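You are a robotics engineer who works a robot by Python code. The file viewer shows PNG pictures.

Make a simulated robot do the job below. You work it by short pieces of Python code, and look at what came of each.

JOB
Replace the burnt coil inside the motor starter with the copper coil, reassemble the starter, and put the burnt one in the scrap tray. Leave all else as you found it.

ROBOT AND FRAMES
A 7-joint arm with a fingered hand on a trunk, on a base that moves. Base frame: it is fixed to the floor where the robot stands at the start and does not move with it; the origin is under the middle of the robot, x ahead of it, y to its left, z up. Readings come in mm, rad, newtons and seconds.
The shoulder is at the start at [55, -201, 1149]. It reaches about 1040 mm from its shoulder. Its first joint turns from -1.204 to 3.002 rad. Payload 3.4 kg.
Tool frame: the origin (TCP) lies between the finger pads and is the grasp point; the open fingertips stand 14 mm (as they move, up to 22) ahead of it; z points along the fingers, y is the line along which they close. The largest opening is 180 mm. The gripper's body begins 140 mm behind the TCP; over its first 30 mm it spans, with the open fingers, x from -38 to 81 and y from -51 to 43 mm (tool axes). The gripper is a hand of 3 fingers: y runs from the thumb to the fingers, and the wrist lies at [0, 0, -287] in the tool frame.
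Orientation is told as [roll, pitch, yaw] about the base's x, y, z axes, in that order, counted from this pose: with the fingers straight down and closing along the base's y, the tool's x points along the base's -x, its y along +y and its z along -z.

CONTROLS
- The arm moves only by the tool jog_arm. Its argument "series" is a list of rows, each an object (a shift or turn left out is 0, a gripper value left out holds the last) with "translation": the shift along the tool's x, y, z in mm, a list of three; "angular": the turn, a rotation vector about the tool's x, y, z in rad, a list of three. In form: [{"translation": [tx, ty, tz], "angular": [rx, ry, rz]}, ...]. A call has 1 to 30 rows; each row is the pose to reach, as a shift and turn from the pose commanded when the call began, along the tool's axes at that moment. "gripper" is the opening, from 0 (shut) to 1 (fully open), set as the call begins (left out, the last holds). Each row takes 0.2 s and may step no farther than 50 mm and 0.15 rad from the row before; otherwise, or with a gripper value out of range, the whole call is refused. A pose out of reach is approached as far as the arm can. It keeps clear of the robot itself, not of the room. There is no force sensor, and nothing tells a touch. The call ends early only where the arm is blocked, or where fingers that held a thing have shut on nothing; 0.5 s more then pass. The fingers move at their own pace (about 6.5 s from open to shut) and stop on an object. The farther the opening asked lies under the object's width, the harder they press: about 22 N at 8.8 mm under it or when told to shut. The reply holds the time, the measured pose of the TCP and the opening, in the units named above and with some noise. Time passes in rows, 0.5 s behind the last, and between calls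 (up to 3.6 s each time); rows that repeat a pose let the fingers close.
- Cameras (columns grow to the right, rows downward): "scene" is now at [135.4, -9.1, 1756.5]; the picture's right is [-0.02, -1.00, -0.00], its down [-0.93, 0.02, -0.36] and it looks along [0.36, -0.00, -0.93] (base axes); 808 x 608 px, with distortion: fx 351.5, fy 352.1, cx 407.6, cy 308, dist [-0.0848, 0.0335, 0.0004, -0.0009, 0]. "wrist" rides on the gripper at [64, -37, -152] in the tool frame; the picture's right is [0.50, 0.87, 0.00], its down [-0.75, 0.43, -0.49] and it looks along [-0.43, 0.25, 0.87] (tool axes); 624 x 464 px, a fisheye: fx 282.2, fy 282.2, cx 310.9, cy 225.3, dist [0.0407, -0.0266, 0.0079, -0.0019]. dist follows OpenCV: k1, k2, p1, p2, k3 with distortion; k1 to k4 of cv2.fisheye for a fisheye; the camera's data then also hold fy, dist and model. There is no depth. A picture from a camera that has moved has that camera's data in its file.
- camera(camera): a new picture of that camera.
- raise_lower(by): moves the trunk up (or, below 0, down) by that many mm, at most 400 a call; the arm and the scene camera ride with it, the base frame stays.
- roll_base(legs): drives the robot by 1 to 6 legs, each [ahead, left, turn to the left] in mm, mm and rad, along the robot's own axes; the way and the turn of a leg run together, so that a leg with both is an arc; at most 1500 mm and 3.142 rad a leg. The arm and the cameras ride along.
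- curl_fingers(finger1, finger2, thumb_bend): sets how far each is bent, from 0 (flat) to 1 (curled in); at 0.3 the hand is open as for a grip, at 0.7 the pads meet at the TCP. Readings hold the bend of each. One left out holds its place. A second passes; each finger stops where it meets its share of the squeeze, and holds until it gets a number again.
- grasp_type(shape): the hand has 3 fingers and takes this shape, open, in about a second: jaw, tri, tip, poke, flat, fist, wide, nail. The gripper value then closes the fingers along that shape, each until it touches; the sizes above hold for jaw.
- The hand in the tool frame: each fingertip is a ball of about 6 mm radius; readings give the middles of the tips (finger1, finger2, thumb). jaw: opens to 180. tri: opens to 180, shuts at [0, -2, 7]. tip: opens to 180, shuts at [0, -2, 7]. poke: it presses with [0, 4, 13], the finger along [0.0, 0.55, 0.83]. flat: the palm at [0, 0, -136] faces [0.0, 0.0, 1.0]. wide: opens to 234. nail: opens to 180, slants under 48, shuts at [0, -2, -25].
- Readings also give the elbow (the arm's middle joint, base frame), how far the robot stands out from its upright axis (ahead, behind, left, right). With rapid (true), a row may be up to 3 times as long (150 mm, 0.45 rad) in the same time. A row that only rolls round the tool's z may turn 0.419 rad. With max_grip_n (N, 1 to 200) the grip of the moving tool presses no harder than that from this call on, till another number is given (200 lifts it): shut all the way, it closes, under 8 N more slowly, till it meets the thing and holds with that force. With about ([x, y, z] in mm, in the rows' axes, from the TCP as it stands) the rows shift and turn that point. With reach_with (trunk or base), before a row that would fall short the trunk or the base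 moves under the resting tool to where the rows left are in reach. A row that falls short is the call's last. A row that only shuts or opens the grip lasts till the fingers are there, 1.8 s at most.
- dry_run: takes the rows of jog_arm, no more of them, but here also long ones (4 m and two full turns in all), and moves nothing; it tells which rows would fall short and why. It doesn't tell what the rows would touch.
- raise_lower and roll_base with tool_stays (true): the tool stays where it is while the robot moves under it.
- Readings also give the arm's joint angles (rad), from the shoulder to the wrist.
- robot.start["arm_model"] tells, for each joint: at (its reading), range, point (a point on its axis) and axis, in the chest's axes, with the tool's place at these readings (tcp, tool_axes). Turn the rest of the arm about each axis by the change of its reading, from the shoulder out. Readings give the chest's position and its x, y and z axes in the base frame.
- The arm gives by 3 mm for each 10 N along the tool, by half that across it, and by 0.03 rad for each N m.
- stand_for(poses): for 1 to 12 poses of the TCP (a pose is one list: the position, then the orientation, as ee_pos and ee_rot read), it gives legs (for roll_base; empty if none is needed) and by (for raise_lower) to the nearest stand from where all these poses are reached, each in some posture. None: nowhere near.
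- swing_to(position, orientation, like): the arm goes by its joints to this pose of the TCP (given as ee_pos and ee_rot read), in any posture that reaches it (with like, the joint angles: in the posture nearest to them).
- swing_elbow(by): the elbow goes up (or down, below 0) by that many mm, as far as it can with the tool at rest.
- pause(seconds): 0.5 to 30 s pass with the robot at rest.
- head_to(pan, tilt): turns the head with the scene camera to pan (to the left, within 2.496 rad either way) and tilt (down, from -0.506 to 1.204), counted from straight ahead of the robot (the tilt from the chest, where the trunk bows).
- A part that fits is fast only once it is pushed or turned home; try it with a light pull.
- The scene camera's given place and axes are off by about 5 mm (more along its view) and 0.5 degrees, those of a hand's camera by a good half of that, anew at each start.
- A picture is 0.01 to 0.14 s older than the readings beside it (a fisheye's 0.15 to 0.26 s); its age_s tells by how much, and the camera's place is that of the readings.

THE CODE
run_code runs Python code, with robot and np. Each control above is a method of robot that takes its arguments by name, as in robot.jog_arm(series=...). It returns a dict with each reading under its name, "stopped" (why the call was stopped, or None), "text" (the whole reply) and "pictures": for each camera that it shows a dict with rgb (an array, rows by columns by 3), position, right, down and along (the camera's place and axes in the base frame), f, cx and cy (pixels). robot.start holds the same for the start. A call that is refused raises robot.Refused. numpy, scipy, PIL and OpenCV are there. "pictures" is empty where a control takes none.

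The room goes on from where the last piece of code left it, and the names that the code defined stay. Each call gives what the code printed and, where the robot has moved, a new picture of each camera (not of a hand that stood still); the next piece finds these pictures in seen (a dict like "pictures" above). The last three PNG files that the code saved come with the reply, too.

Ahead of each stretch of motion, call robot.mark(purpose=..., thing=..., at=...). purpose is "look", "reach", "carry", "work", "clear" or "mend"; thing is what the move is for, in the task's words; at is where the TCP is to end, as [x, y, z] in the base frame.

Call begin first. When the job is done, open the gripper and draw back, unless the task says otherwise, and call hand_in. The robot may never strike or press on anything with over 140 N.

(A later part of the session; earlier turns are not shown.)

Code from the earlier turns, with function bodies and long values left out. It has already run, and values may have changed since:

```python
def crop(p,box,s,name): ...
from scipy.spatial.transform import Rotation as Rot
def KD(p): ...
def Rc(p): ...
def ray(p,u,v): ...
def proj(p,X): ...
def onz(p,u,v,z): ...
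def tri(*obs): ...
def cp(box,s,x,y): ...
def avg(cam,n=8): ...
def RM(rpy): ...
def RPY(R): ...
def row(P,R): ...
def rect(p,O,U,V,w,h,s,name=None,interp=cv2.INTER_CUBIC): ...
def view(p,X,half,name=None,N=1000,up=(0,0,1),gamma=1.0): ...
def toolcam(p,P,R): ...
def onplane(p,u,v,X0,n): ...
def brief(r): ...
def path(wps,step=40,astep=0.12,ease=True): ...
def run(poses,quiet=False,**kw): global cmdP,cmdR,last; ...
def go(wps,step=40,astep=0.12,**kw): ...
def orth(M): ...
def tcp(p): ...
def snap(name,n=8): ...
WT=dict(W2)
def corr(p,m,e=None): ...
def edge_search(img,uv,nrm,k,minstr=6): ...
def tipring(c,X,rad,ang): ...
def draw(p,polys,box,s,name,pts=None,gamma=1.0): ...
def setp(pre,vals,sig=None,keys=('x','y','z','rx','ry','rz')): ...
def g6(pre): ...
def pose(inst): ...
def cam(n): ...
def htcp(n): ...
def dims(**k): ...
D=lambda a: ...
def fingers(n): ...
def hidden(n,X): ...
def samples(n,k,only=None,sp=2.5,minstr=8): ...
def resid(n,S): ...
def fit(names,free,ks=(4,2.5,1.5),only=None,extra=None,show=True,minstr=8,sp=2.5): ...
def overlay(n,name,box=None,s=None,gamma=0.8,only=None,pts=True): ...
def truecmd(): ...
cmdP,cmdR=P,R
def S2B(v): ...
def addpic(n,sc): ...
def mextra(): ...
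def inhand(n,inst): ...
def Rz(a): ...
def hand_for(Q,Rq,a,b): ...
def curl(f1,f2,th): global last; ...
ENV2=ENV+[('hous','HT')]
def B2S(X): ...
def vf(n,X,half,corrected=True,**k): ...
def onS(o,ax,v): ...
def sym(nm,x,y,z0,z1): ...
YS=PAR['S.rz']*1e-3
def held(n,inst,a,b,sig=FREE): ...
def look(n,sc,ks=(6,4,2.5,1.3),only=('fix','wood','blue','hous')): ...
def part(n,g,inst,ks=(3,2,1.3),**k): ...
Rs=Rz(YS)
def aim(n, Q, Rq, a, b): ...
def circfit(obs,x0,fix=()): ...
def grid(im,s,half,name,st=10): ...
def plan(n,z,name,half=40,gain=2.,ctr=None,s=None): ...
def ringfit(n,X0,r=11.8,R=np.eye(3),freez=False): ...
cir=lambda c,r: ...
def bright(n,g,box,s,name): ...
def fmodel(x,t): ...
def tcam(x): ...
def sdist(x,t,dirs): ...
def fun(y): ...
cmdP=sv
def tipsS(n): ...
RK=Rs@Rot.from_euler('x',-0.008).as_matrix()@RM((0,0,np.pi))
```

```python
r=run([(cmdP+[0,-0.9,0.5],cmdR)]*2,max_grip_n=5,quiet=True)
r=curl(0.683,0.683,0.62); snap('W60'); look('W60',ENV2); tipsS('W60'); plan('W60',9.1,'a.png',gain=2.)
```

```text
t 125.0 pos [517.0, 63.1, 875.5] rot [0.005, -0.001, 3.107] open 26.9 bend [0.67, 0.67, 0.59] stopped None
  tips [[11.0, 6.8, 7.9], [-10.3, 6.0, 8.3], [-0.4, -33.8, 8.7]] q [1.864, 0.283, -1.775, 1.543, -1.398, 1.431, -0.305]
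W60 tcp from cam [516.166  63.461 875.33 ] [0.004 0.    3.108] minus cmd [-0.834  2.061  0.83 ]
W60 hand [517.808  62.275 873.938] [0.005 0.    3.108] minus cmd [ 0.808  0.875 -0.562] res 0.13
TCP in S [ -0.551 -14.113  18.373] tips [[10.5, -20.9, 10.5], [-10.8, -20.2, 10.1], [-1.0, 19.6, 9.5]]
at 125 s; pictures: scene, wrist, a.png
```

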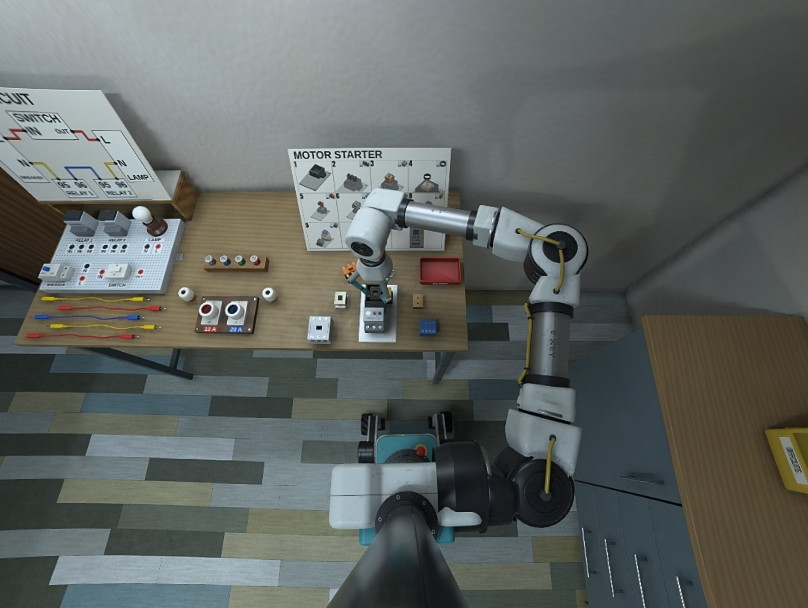

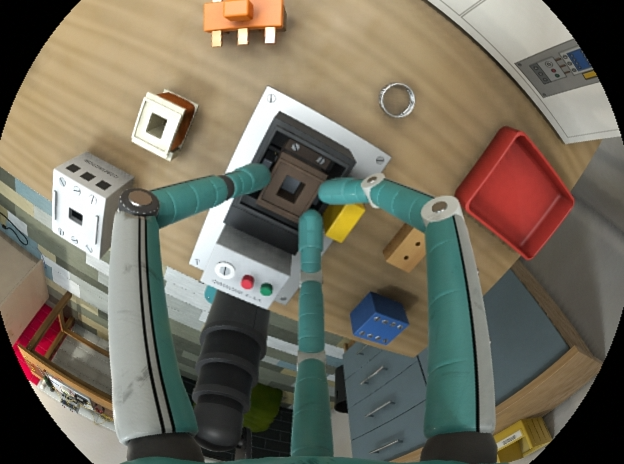

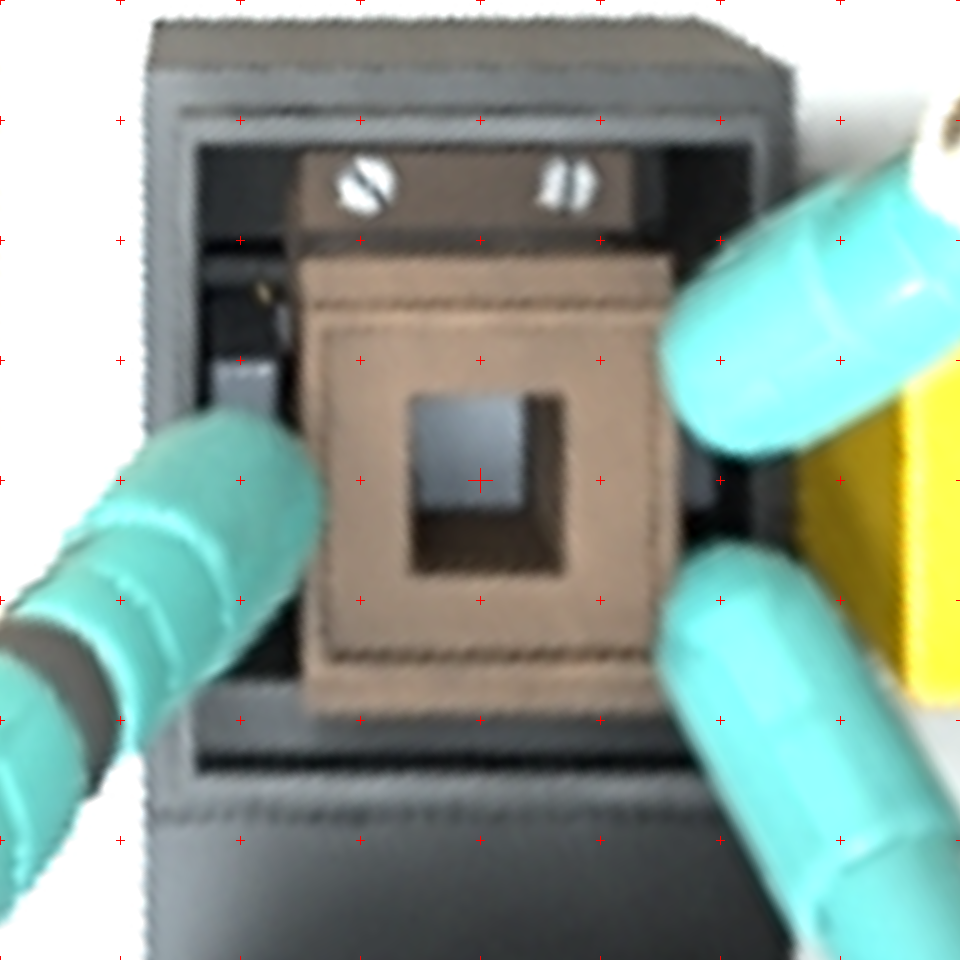

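```python
p=cmdP.copy()
robot.mark(purpose='work',thing='burnt coil, lifted out of the motor starter',at=(p+[0,1.5,45]).round().tolist())
r=run([(p+[0,y,z],cmdR) for y,z in ((0.8,0),(1.5,0),(1.7,0.3),(1.7,1.2),(1.7,2.5),(1.7,4),(1.7,6),(1.7,8))]); snap('W61'); look('W61',ENV2); tipsS('W61')
bright('W60',1.7,(215,110,375,260),7,'b.png'); bright('W61',1.7,(215,110,375,260),7,'c.png')
```

```text
t 127.3 pos [517.1, 62.5, 881.9] rot [0.005, 0.001, 3.107] open 17.6 bend [0.68, 0.67, 0.62] stopped None
  tips [[9.3, 7.3, 8.0], [-10.4, 6.2, 9.1], [-0.3, -24.5, 7.4]] q [1.874, 0.279, -1.766, 1.538, -1.389, 1.442, -0.307]
  cmd [517.   63.1 882.5] [0.008 0.    3.107] err [ 0.1 -0.6 -0.6]
W61 tcp from cam [517.58   63.328 881.263] [0.007 0.001 3.108] minus cmd [ 0.58   0.228 -1.237]
W61 hand [518.29   63.458 881.544] [0.006 0.001 3.108] minus cmd [ 1.29   0.358 -0.956] res 0.14
TCP in S [ -0.109 -12.914  25.979] tips [[9.2, -20.3, 18.0], [-10.5, -19.2, 16.9], [-0.4, 11.5, 18.4]]
at 127 s; pictures: scene, wrist, b.png, c.png
```

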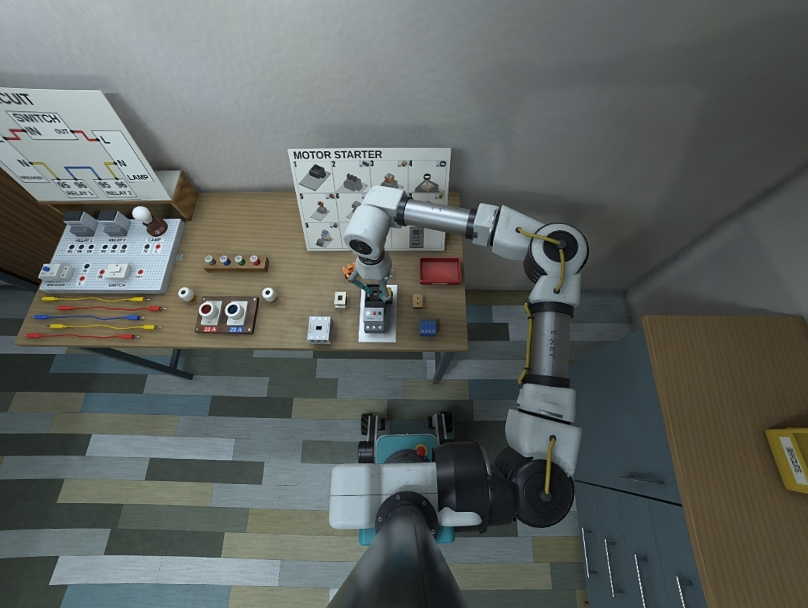

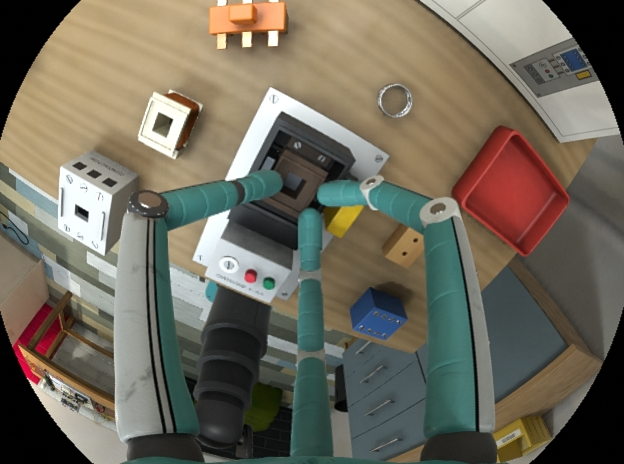

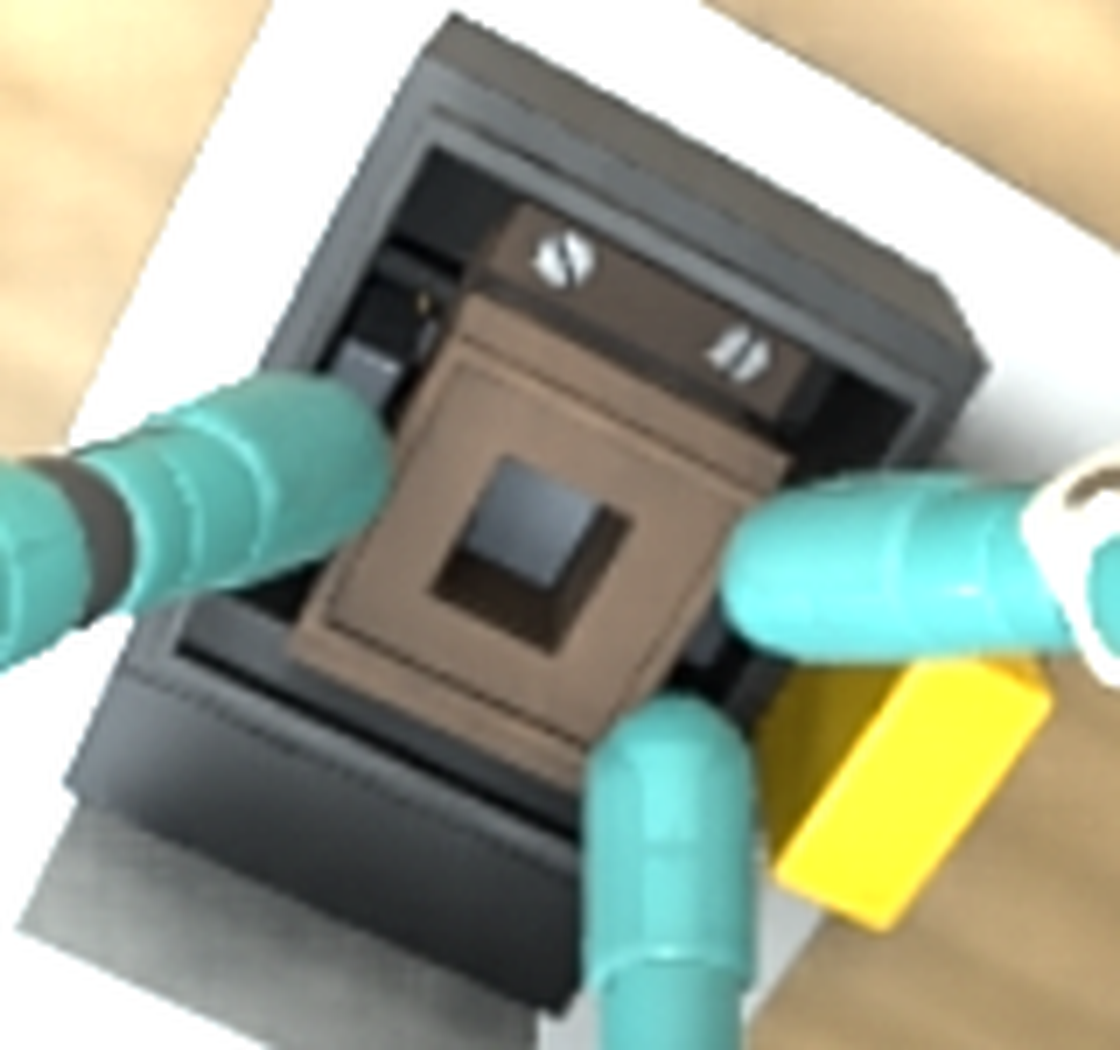

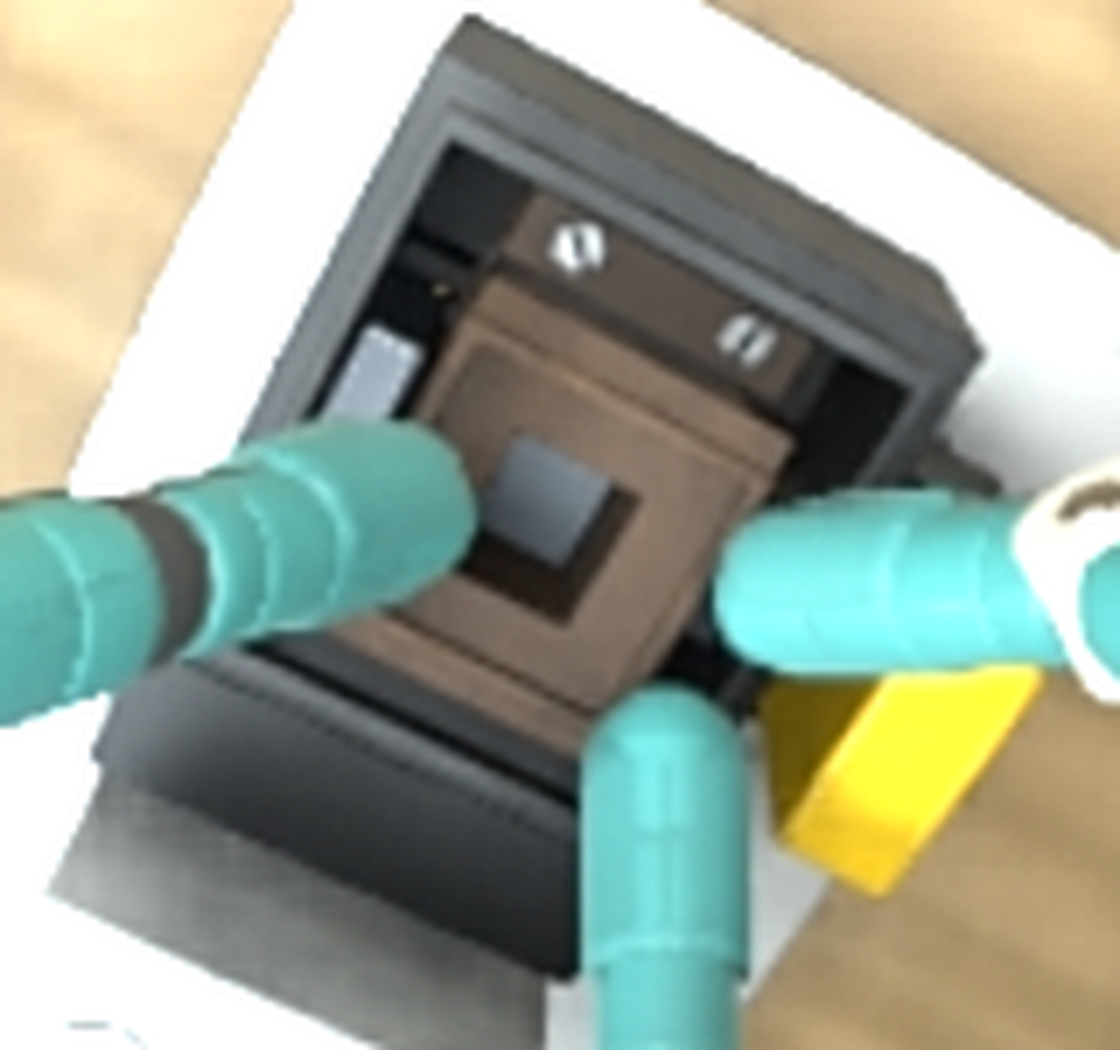

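```python
RN=RM((0,0,YS+np.pi+0.17))
pn=S2B((-1,0,60))
robot.mark(purpose='mend',thing='burnt coil, hand changed to the nail pinch',at=pn.round().tolist())
r=go([(cmdP+[0,1,10],None),(pn,RN)],step=14)
r=robot.grasp_type(shape='nail'); last=r; brief(r)
r=run([(cmdP,cmdR)]*3,gripper=0.26)
k=0
while r['opening']>50 and k<3:
    r=run([(cmdP,cmdR)]*4); k+=1
snap('W62'); look('W62',ENV2); tipsS('W62')
bright('W62',1.3,(190,110,430,330),5,'a.png')
S4=avg('scene',10); crop(S4,(335,245,415,325),12,'b.png')
```

```text
t 128.7 pos [519.7, 77.1, 915.4] rot [-0.004, -0.002, -3.005] open 18.0 bend [0.68, 0.67, 0.62] stopped None
  tips [[9.3, 7.3, 8.0], [-10.4, 6.2, 9.1], [-0.3, -24.5, 7.4]] q [1.901, 0.257, -1.721, 1.506, -1.358, 1.489, -0.478]
  cmd [517.84   76.395 915.565] [ 0.     0.    -3.006] err [ 1.86   0.705 -0.165]
t 129.6 pos [519.8, 77.1, 915.6] rot [-0.004, -0.002, -3.005] open 179.3 bend [0.3, 0.3, 0.3] stopped None
  tips [[83.1, 48.6, 7.4], [-83.5, 48.4, 8.7], [0.4, -94.6, 6.7]] q [1.901, 0.257, -1.719, 1.506, -1.358, 1.489, -0.478]
t 132.3 pos [519.8, 77.1, 915.5] rot [-0.004, -0.002, -3.005] open 47.4 bend [0.64, 0.64, 0.48] stopped None
  tips [[25.7, 15.1, -24.7], [-25.8, 14.5, -24.9], [0.4, -30.1, -25.1]] q [1.901, 0.257, -1.719, 1.506, -1.358, 1.489, -0.478]
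  cmd [517.84   76.395 915.565] [ 0.     0.    -3.006] err [ 1.96   0.705 -0.065]
W62 tcp from cam [516.445  76.271 914.653] [-0.006 -0.001 -3.009] minus cmd [-1.395 -0.124 -0.912]
W62 hand [518.652  76.987 914.923] [-0.006 -0.001 -3.007] minus cmd [ 0.812  0.592 -0.642] res 0.14
TCP in S [-0.209  0.619 59.358] tips [[27.7, -10.1, 83.9], [-23.2, -18.1, 84.2], [-4.8, 30.2, 84.6]]
at 132 s; pictures: scene, wrist, a.png, b.png
```

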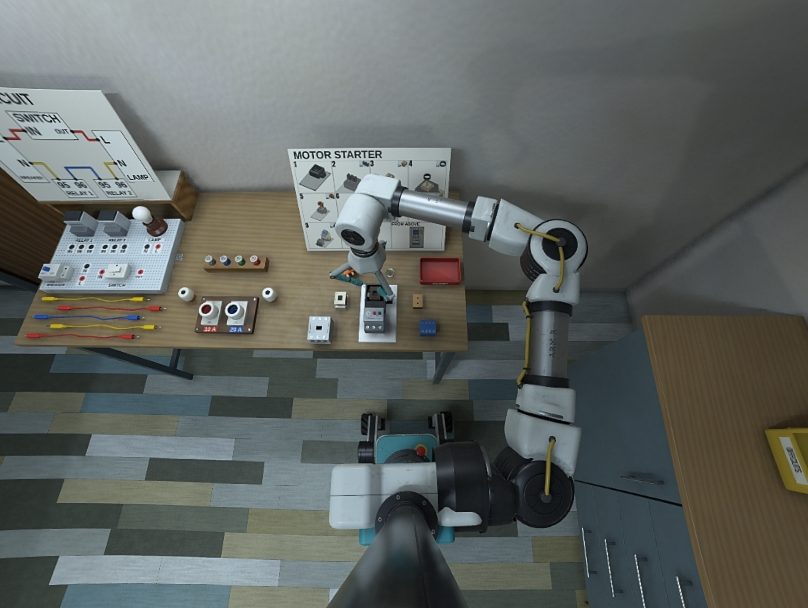

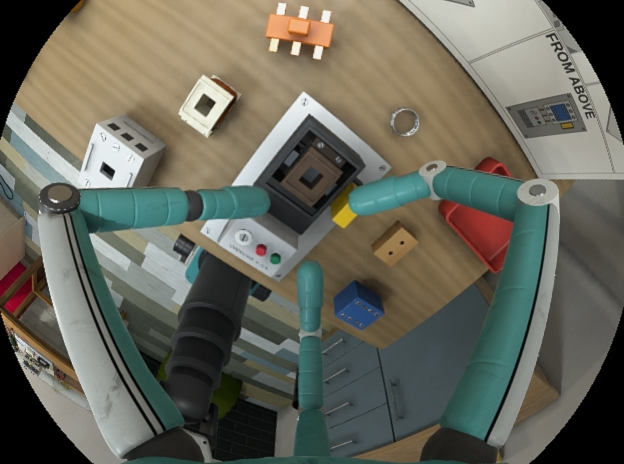

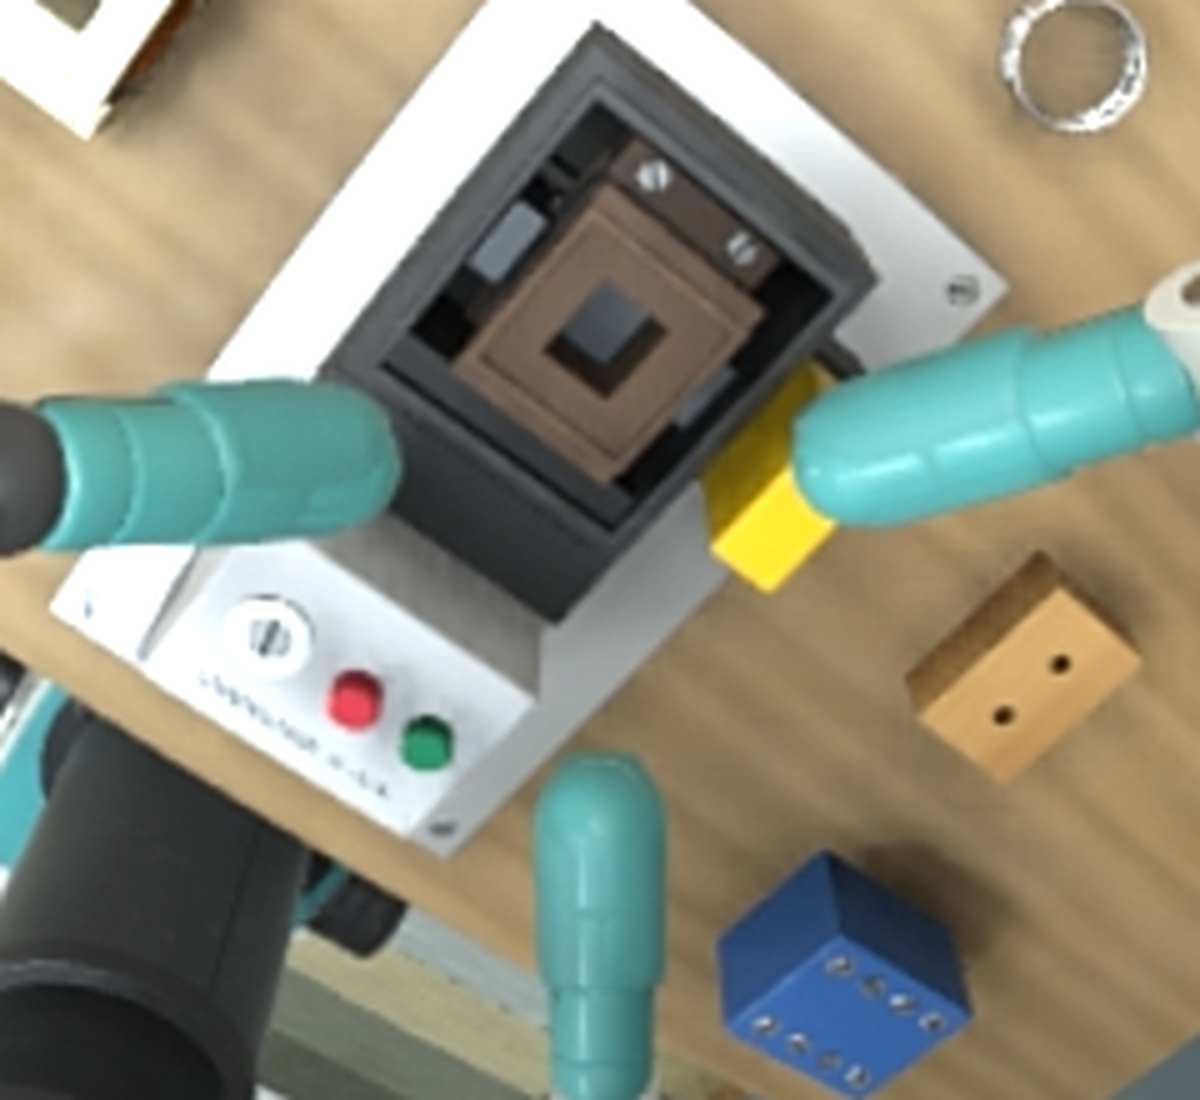

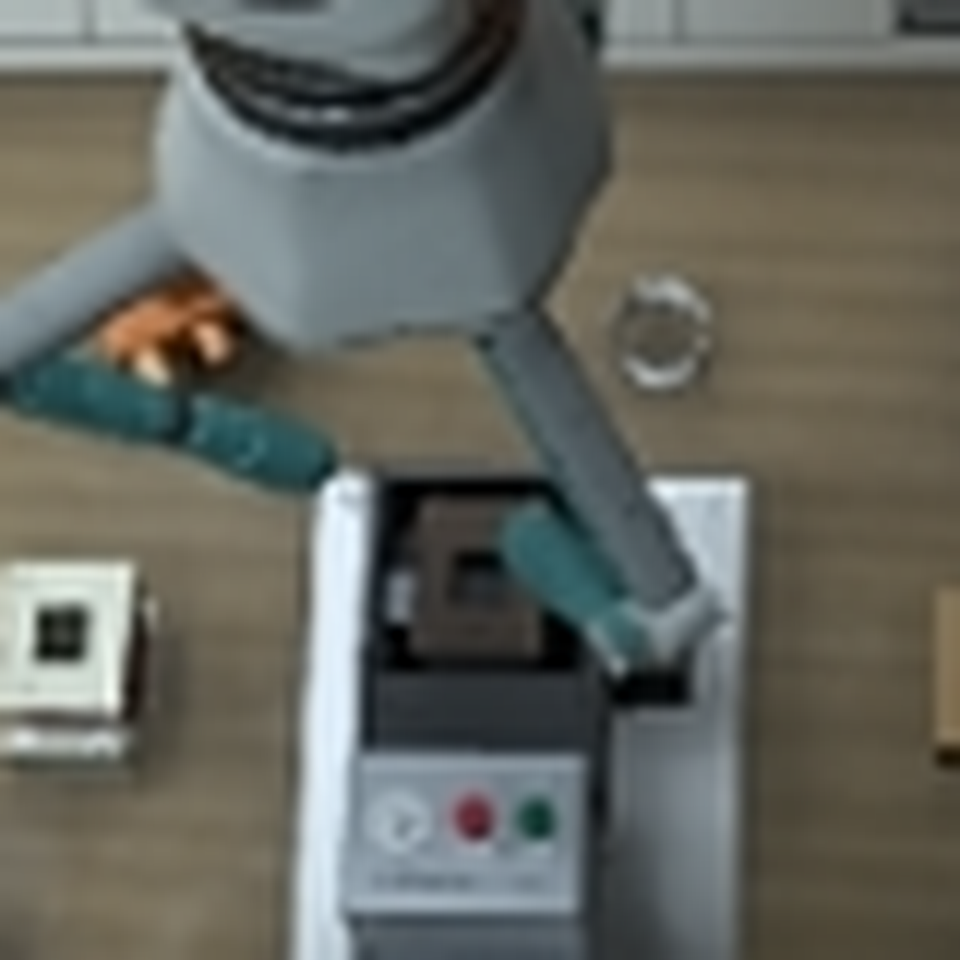

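```python
cw=corr(WT,g6('m'))
for uv in [(432,172),(538,193)]:
    X=onplane(cw,*uv,(0,0,0),(0.5,-0.866,0)); print('f1',X,np.hypot(X[0],X[1]))
for uv in [(195,205),(62,200)]: print('th',onplane(cw,*uv,(0,0,0),(1,0,0)))
RN=RM((0.005,0.001,YS+np.pi+0.21))
pn=S2B((-0.6,-3.3,-14.5))-[0.9,0.5,0]
robot.mark(purpose='reach',thing='burnt coil',at=pn.round().tolist())
r=run([(pn+[0,0,z],RN) for z in (66,50,32,18,11,8,7)],gripper=0.243); snap('W63'); look('W63',ENV2); tipsS('W63'); plan('W63',9.1,'a.png',gain=2.)
```

```text
f1 [ 57.315  33.092 -32.835] 66.18176731264451
f1 [ 76.872  44.383 -81.542] 88.76472293518624
th [ -0.    -53.1   -53.366]
th [  0.    -92.428 -87.534]
t 134.1 pos [517.3, 73.4, 848.1] rot [0.004, -0.003, -2.97] open 43.0 bend [0.65, 0.65, 0.48] stopped None
  tips [[23.1, 14.1, -24.4], [-23.2, 14.0, -25.3], [0.3, -28.2, -24.7]] q [1.829, 0.251, -1.791, 1.518, -1.424, 1.4, -0.506]
  cmd [517.227  72.583 848.065] [ 0.005  0.001 -2.966] err [0.073 0.817 0.035]
W63 tcp from cam [518.034  72.929 847.105] [ 0.003 -0.003 -2.969] minus cmd [ 0.807  0.346 -0.959]
W63 hand [517.928  73.449 847.747] [ 0.003 -0.004 -2.968] minus cmd [ 0.701  0.866 -0.318] res 0.17
TCP in S [-0.811 -2.941 -7.818] tips [[24.8, -11.9, 16.5], [-20.5, -21.3, 17.6], [-6.3, 24.8, 16.8]]
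at 134 s; pictures: scene, wrist, a.png
```

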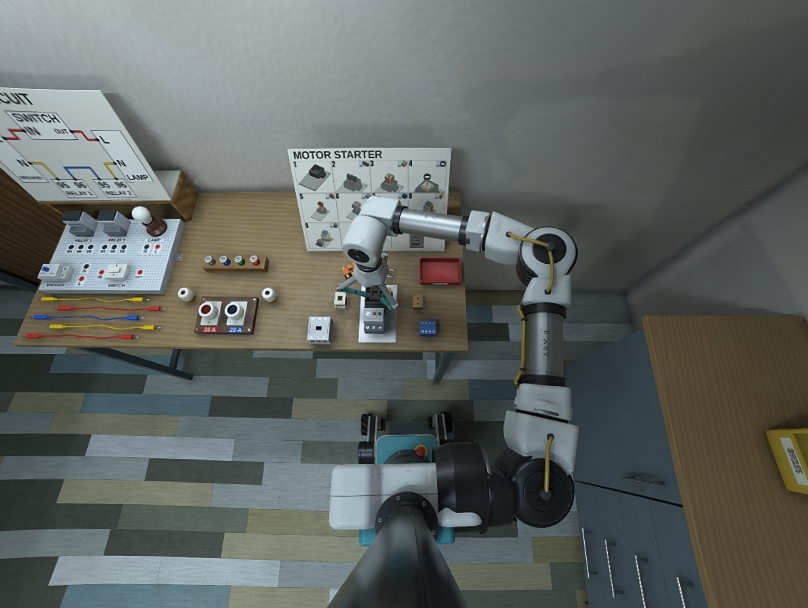

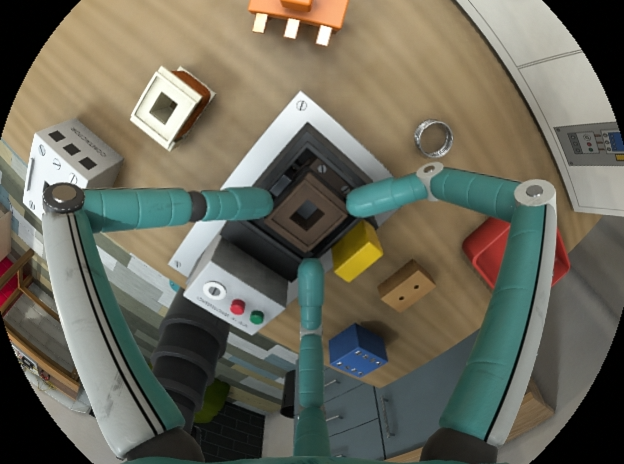

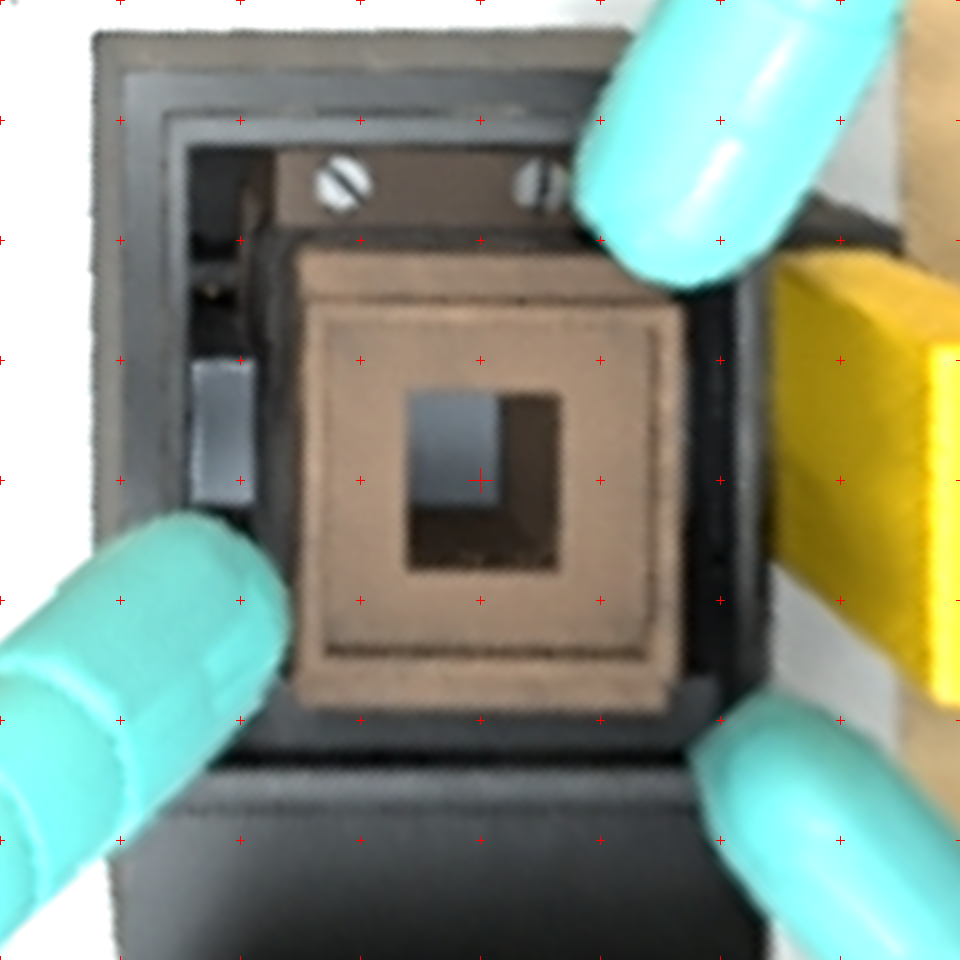

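```python
pn=pn+[-0.3,-1.8,0]
r=run([(pn+[0,0,z],RN) for z in (6.5,5.5,3.5,1.5,0,-1,-1.5)],gripper=0.265); snap('W64'); look('W64',ENV2); tipsS('W64'); plan('W64',9.1,'a.png',gain=2.)
```

```text
t 136.2 pos [518.0, 72.3, 841.5] rot [-0.001, -0.004, -2.969] open 47.7 bend [0.64, 0.64, 0.48] stopped None
  tips [[26.0, 14.6, -25.4], [-25.4, 15.2, -24.6], [0.3, -29.1, -26.4]] q [1.819, 0.255, -1.794, 1.52, -1.433, 1.389, -0.504]
  cmd [516.927  70.783 839.565] [ 0.005  0.001 -2.966] err [1.073 1.517 1.935]
W64 tcp from cam [517.287  72.348 841.991] [-0.001 -0.002 -2.969] minus cmd [0.36  1.565 2.426]
W64 hand [517.789  72.836 840.824] [-0.001 -0.003 -2.968] minus cmd [0.861 2.053 1.259] res 0.19
TCP in S [ -0.93   -3.558 -14.741] tips [[27.6, -12.5, 10.6], [-22.6, -23.7, 9.9], [-6.6, 25.0, 11.7]]
at 136 s; pictures: scene, wrist, a.png
```

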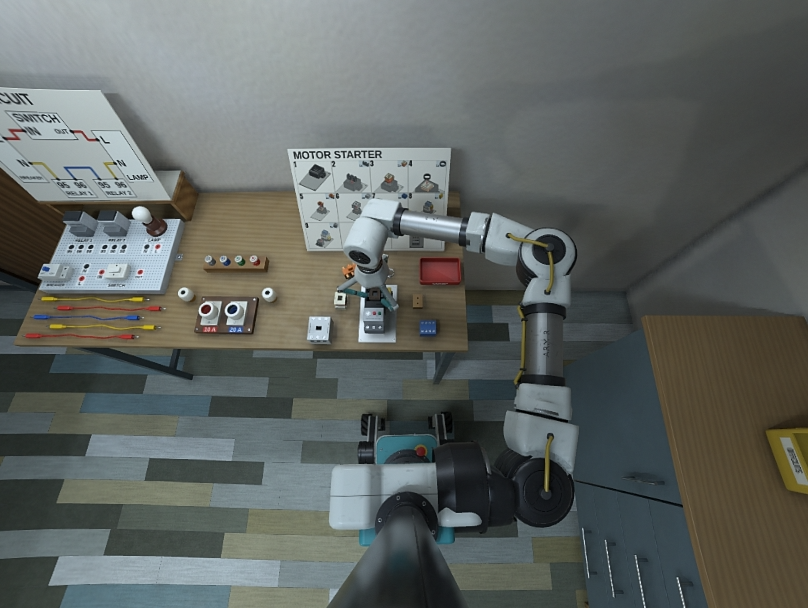

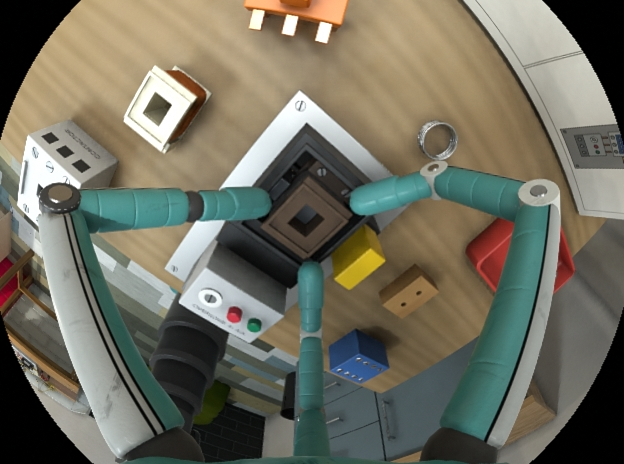

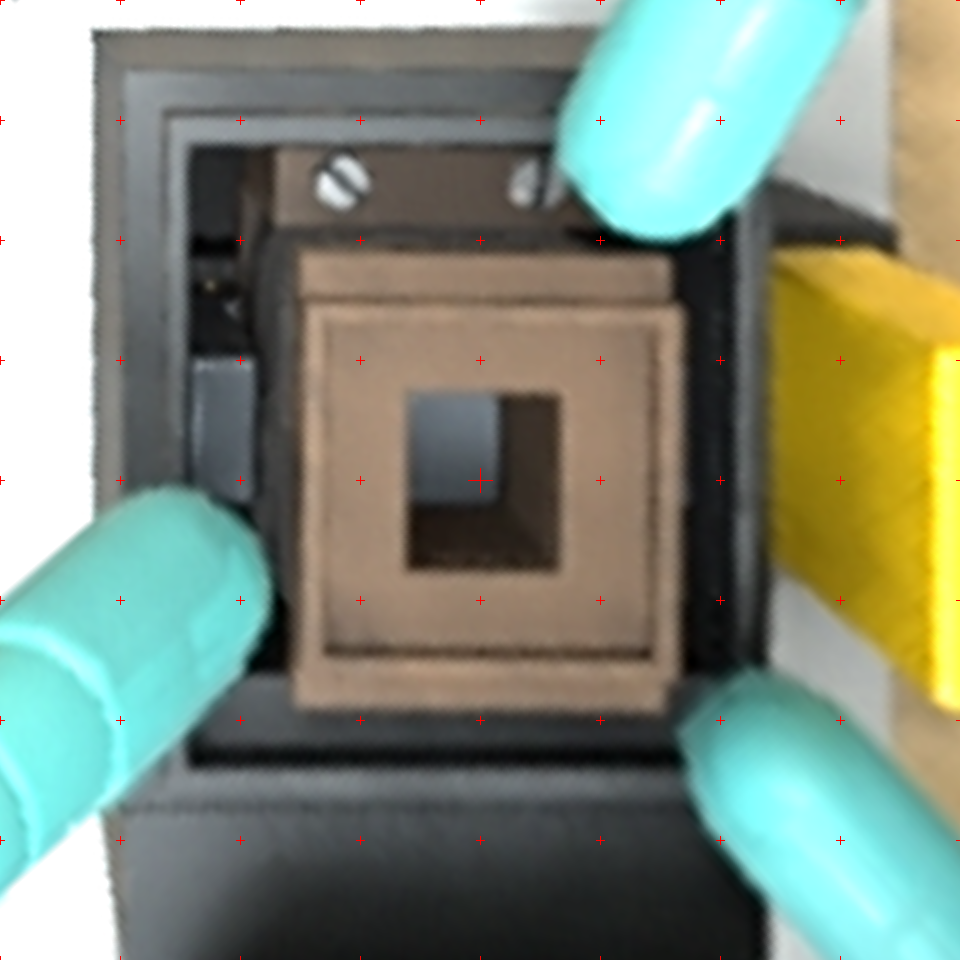

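```python
p=cmdP+[0,1.2,1.9]
r=run([(p,cmdR)]*6,gripper=0.0,max_grip_n=5); snap('W65'); look('W65',ENV2); tipsS('W65'); plan('W65',9.1,'a.png',gain=2.)
```

```text
t 137.5 pos [518.4, 72.6, 841.7] rot [0.004, -0.003, -2.968] open 35.3 bend [0.68, 0.68, 0.48] stopped None
  tips [[20.6, 11.9, -25.7], [-20.8, 11.6, -25.6], [-0.3, -23.6, -25.4]] q [1.82, 0.251, -1.796, 1.518, -1.433, 1.395, -0.504]
  cmd [516.927  71.983 841.465] [ 0.005  0.001 -2.966] err [1.473 0.617 0.235]
W65 tcp from cam [517.382  71.845 841.577] [ 0.004 -0.003 -2.968] minus cmd [ 0.455 -0.138  0.113]
W65 hand [518.292  73.018 840.907] [ 0.004 -0.004 -2.968] minus cmd [ 1.365  1.035 -0.558] res 0.18
TCP in S [ -0.433  -3.359 -14.658] tips [[22.3, -10.6, 11.0], [-18.3, -18.9, 11.1], [-5.5, 19.8, 10.6]]
at 138 s; pictures: scene, wrist, a.png
```

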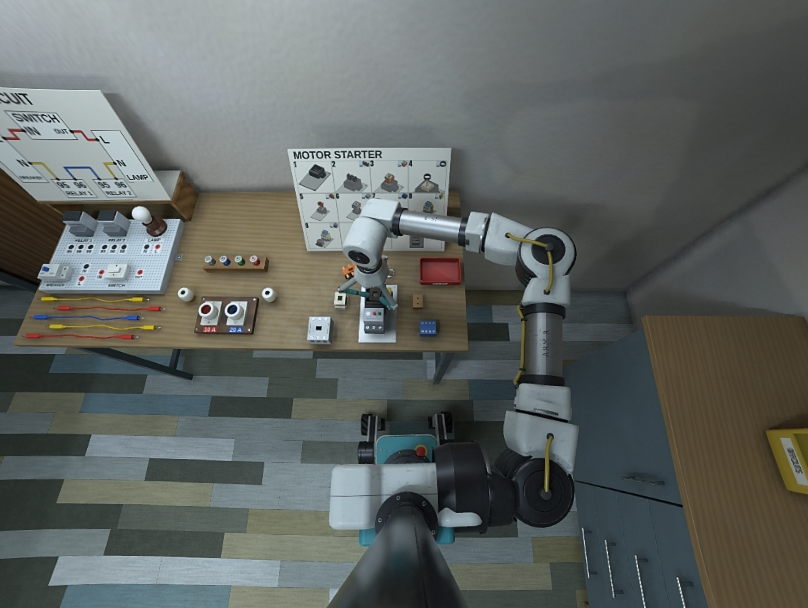

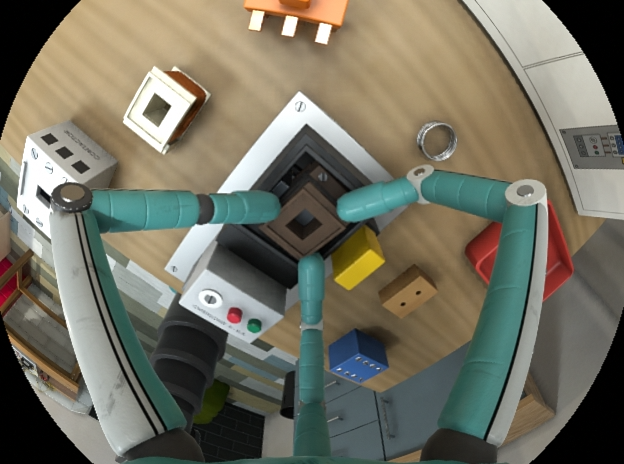

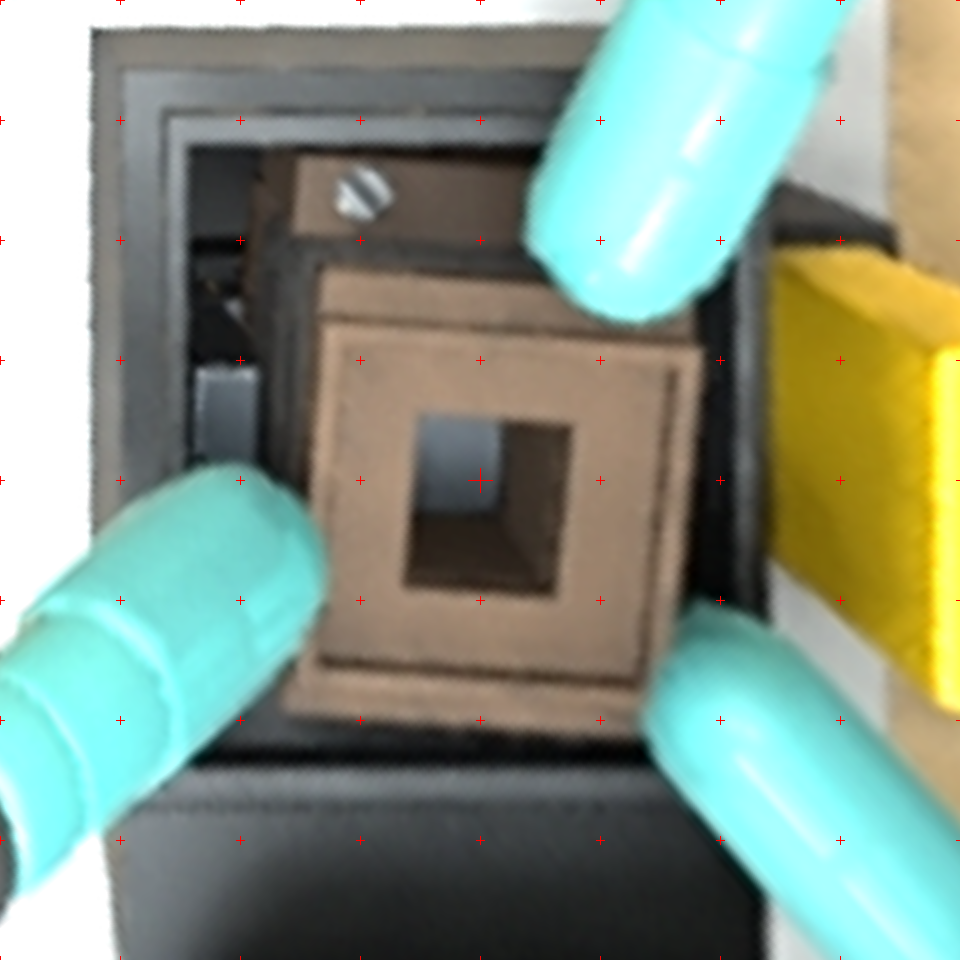

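```python
p=cmdP.copy(); Rq=cmdR.copy()
robot.mark(purpose='work',thing='burnt coil, lifted out of the motor starter',at=(p+[1.8,0,45]).round().tolist())
r=run([(p+[x,0,z],Rz(a_)@Rq) for x,z,a_ in ((0.8,0,0.02),(1.6,0.3,0.045),(1.9,1.2,0.06),(1.9,3,0.06),(1.9,5.5,0.06),(1.9,8,0.06))]); snap('W66'); look('W66',ENV2); tipsS('W66')
bright('W65',1.7,(225,135,385,285),7,'b.png'); bright('W66',1.7,(225,135,385,285),7,'c.png')
```

```text
t 139.1 pos [520.5, 72.6, 848.2] rot [0.003, -0.001, -2.908] open 34.9 bend [0.68, 0.68, 0.48] stopped None
  tips [[20.6, 11.9, -25.7], [-19.8, 11.4, -25.3], [-0.4, -23.3, -26.6]] q [1.827, 0.253, -1.785, 1.517, -1.429, 1.405, -0.565]
  cmd [518.827  71.983 849.465] [ 0.005  0.001 -2.906] err [ 1.673  0.617 -1.265]
W66 tcp from cam [518.218  72.922 848.384] [ 0.001  0.001 -2.91 ] minus cmd [-0.61   0.939 -1.081]
W66 hand [519.763  73.205 846.291] [ 0.003 -0.001 -2.909] minus cmd [ 0.935  1.222 -3.174] res 0.16
TCP in S [ 1.03  -3.123 -9.274] tips [[24.0, -9.1, 16.4], [-15.1, -19.3, 16.1], [-5.5, 19.3, 17.3]]
at 139 s; pictures: scene, wrist, b.png, c.png
```

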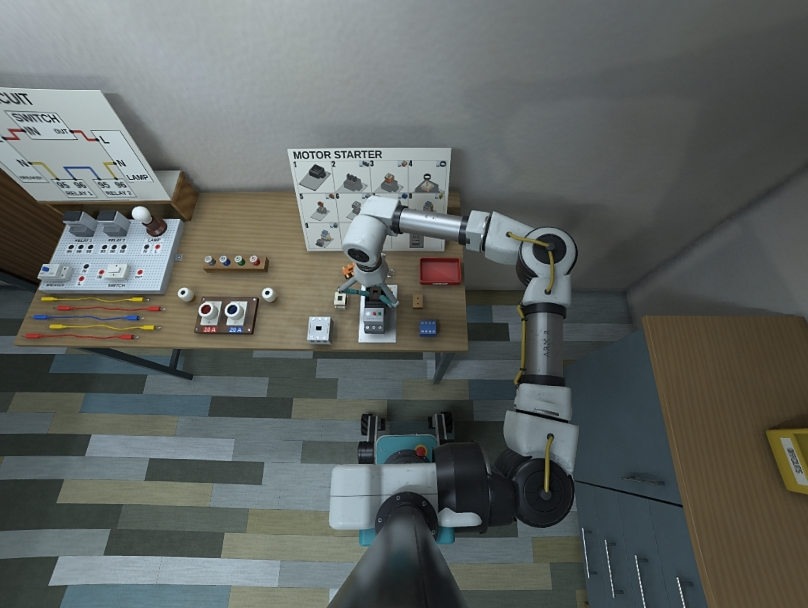

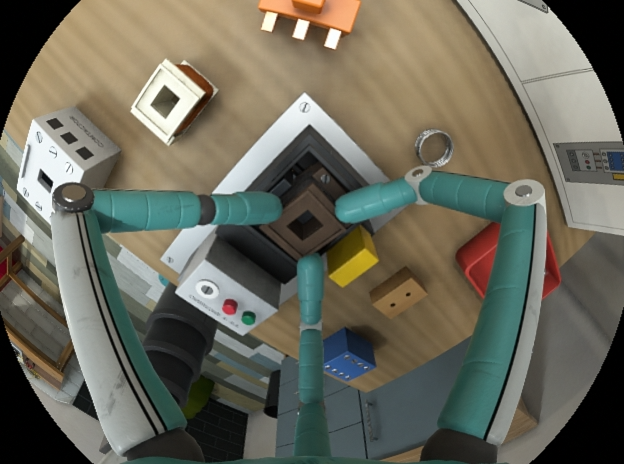

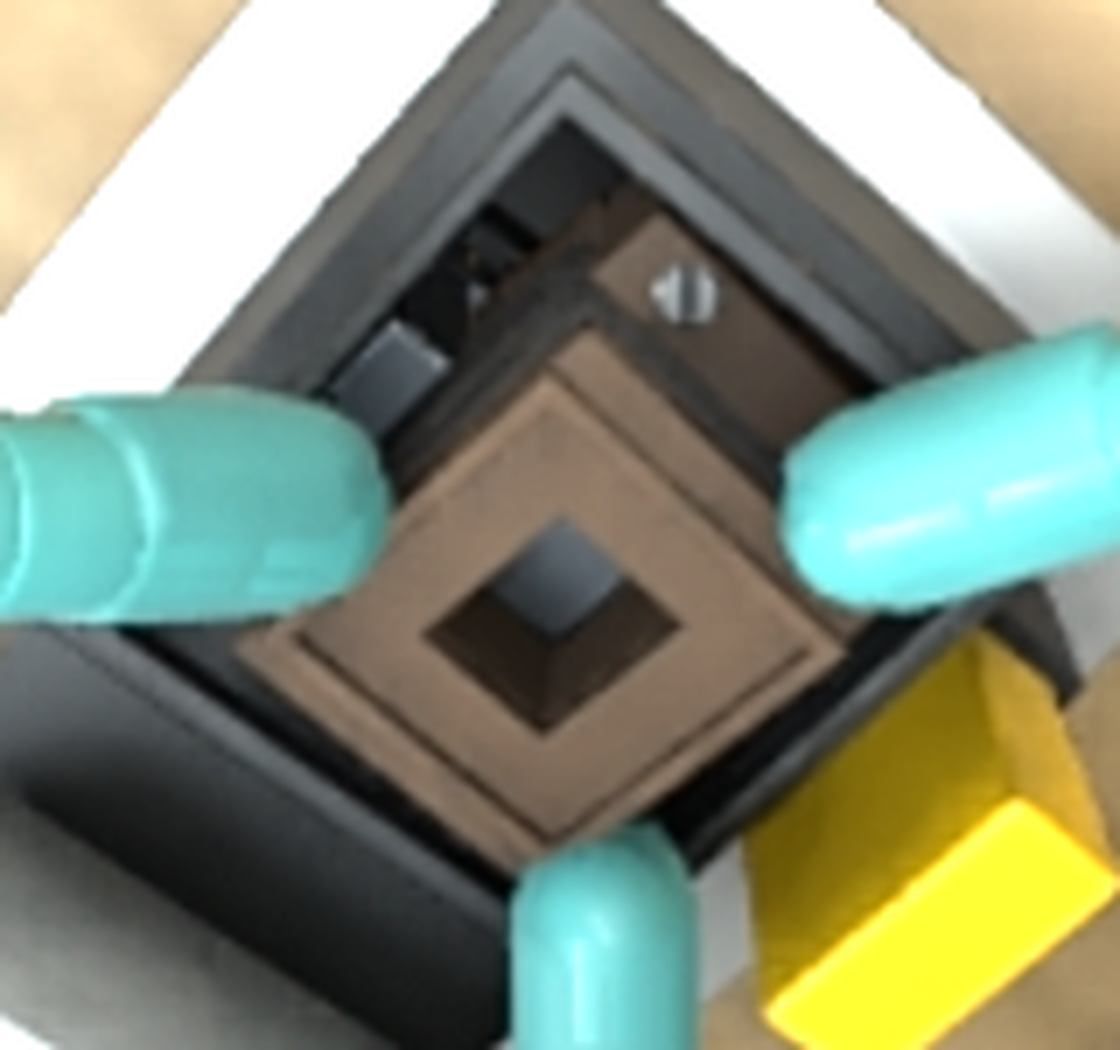

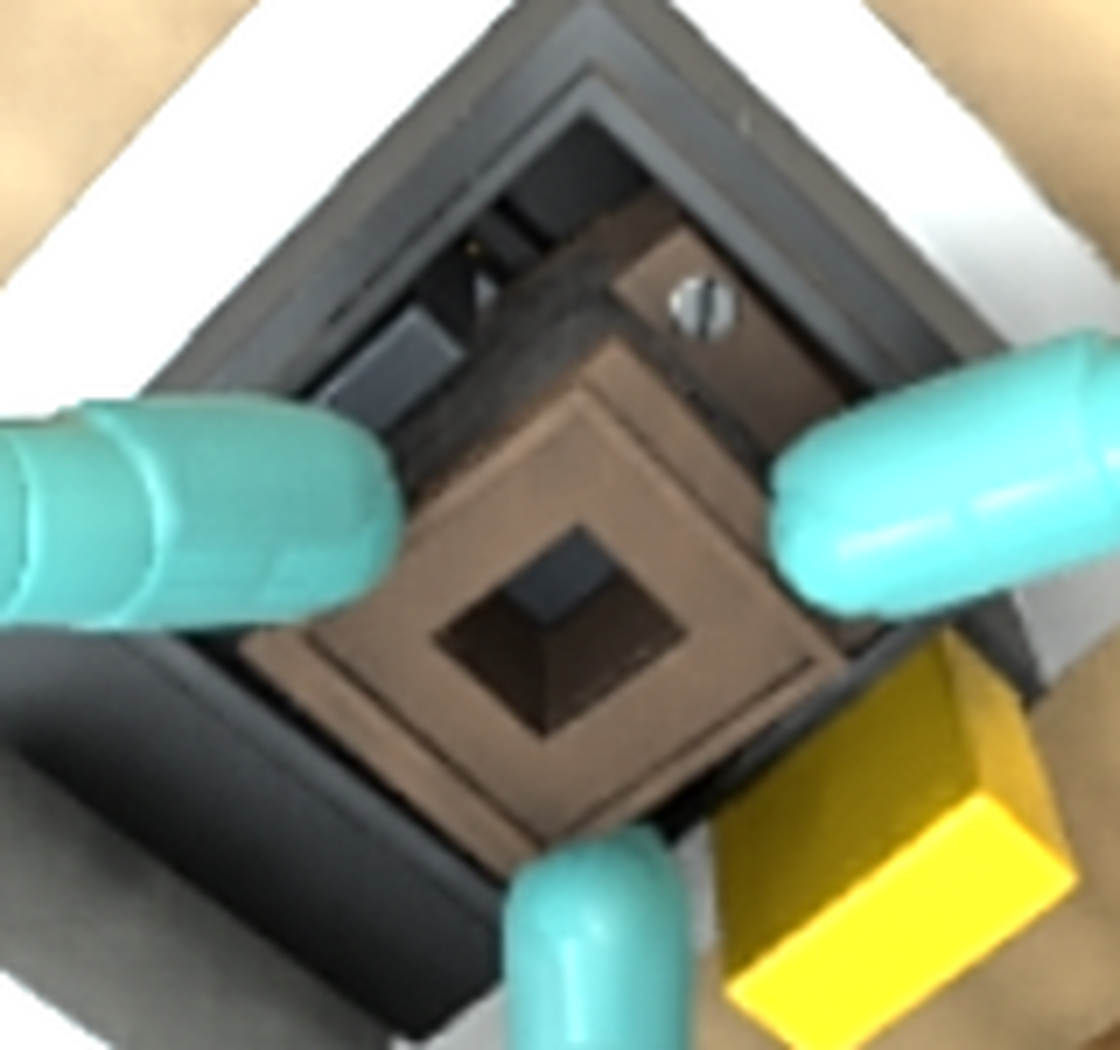

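```python
plan('W64',-2.4,'a.png',gain=2.5); plan('W66',-2.4,'b.png',gain=2.5); plan('W66',14.3,'c.png',gain=2.)
```

```text
at 139 s; pictures: a.png, b.png, c.png
```

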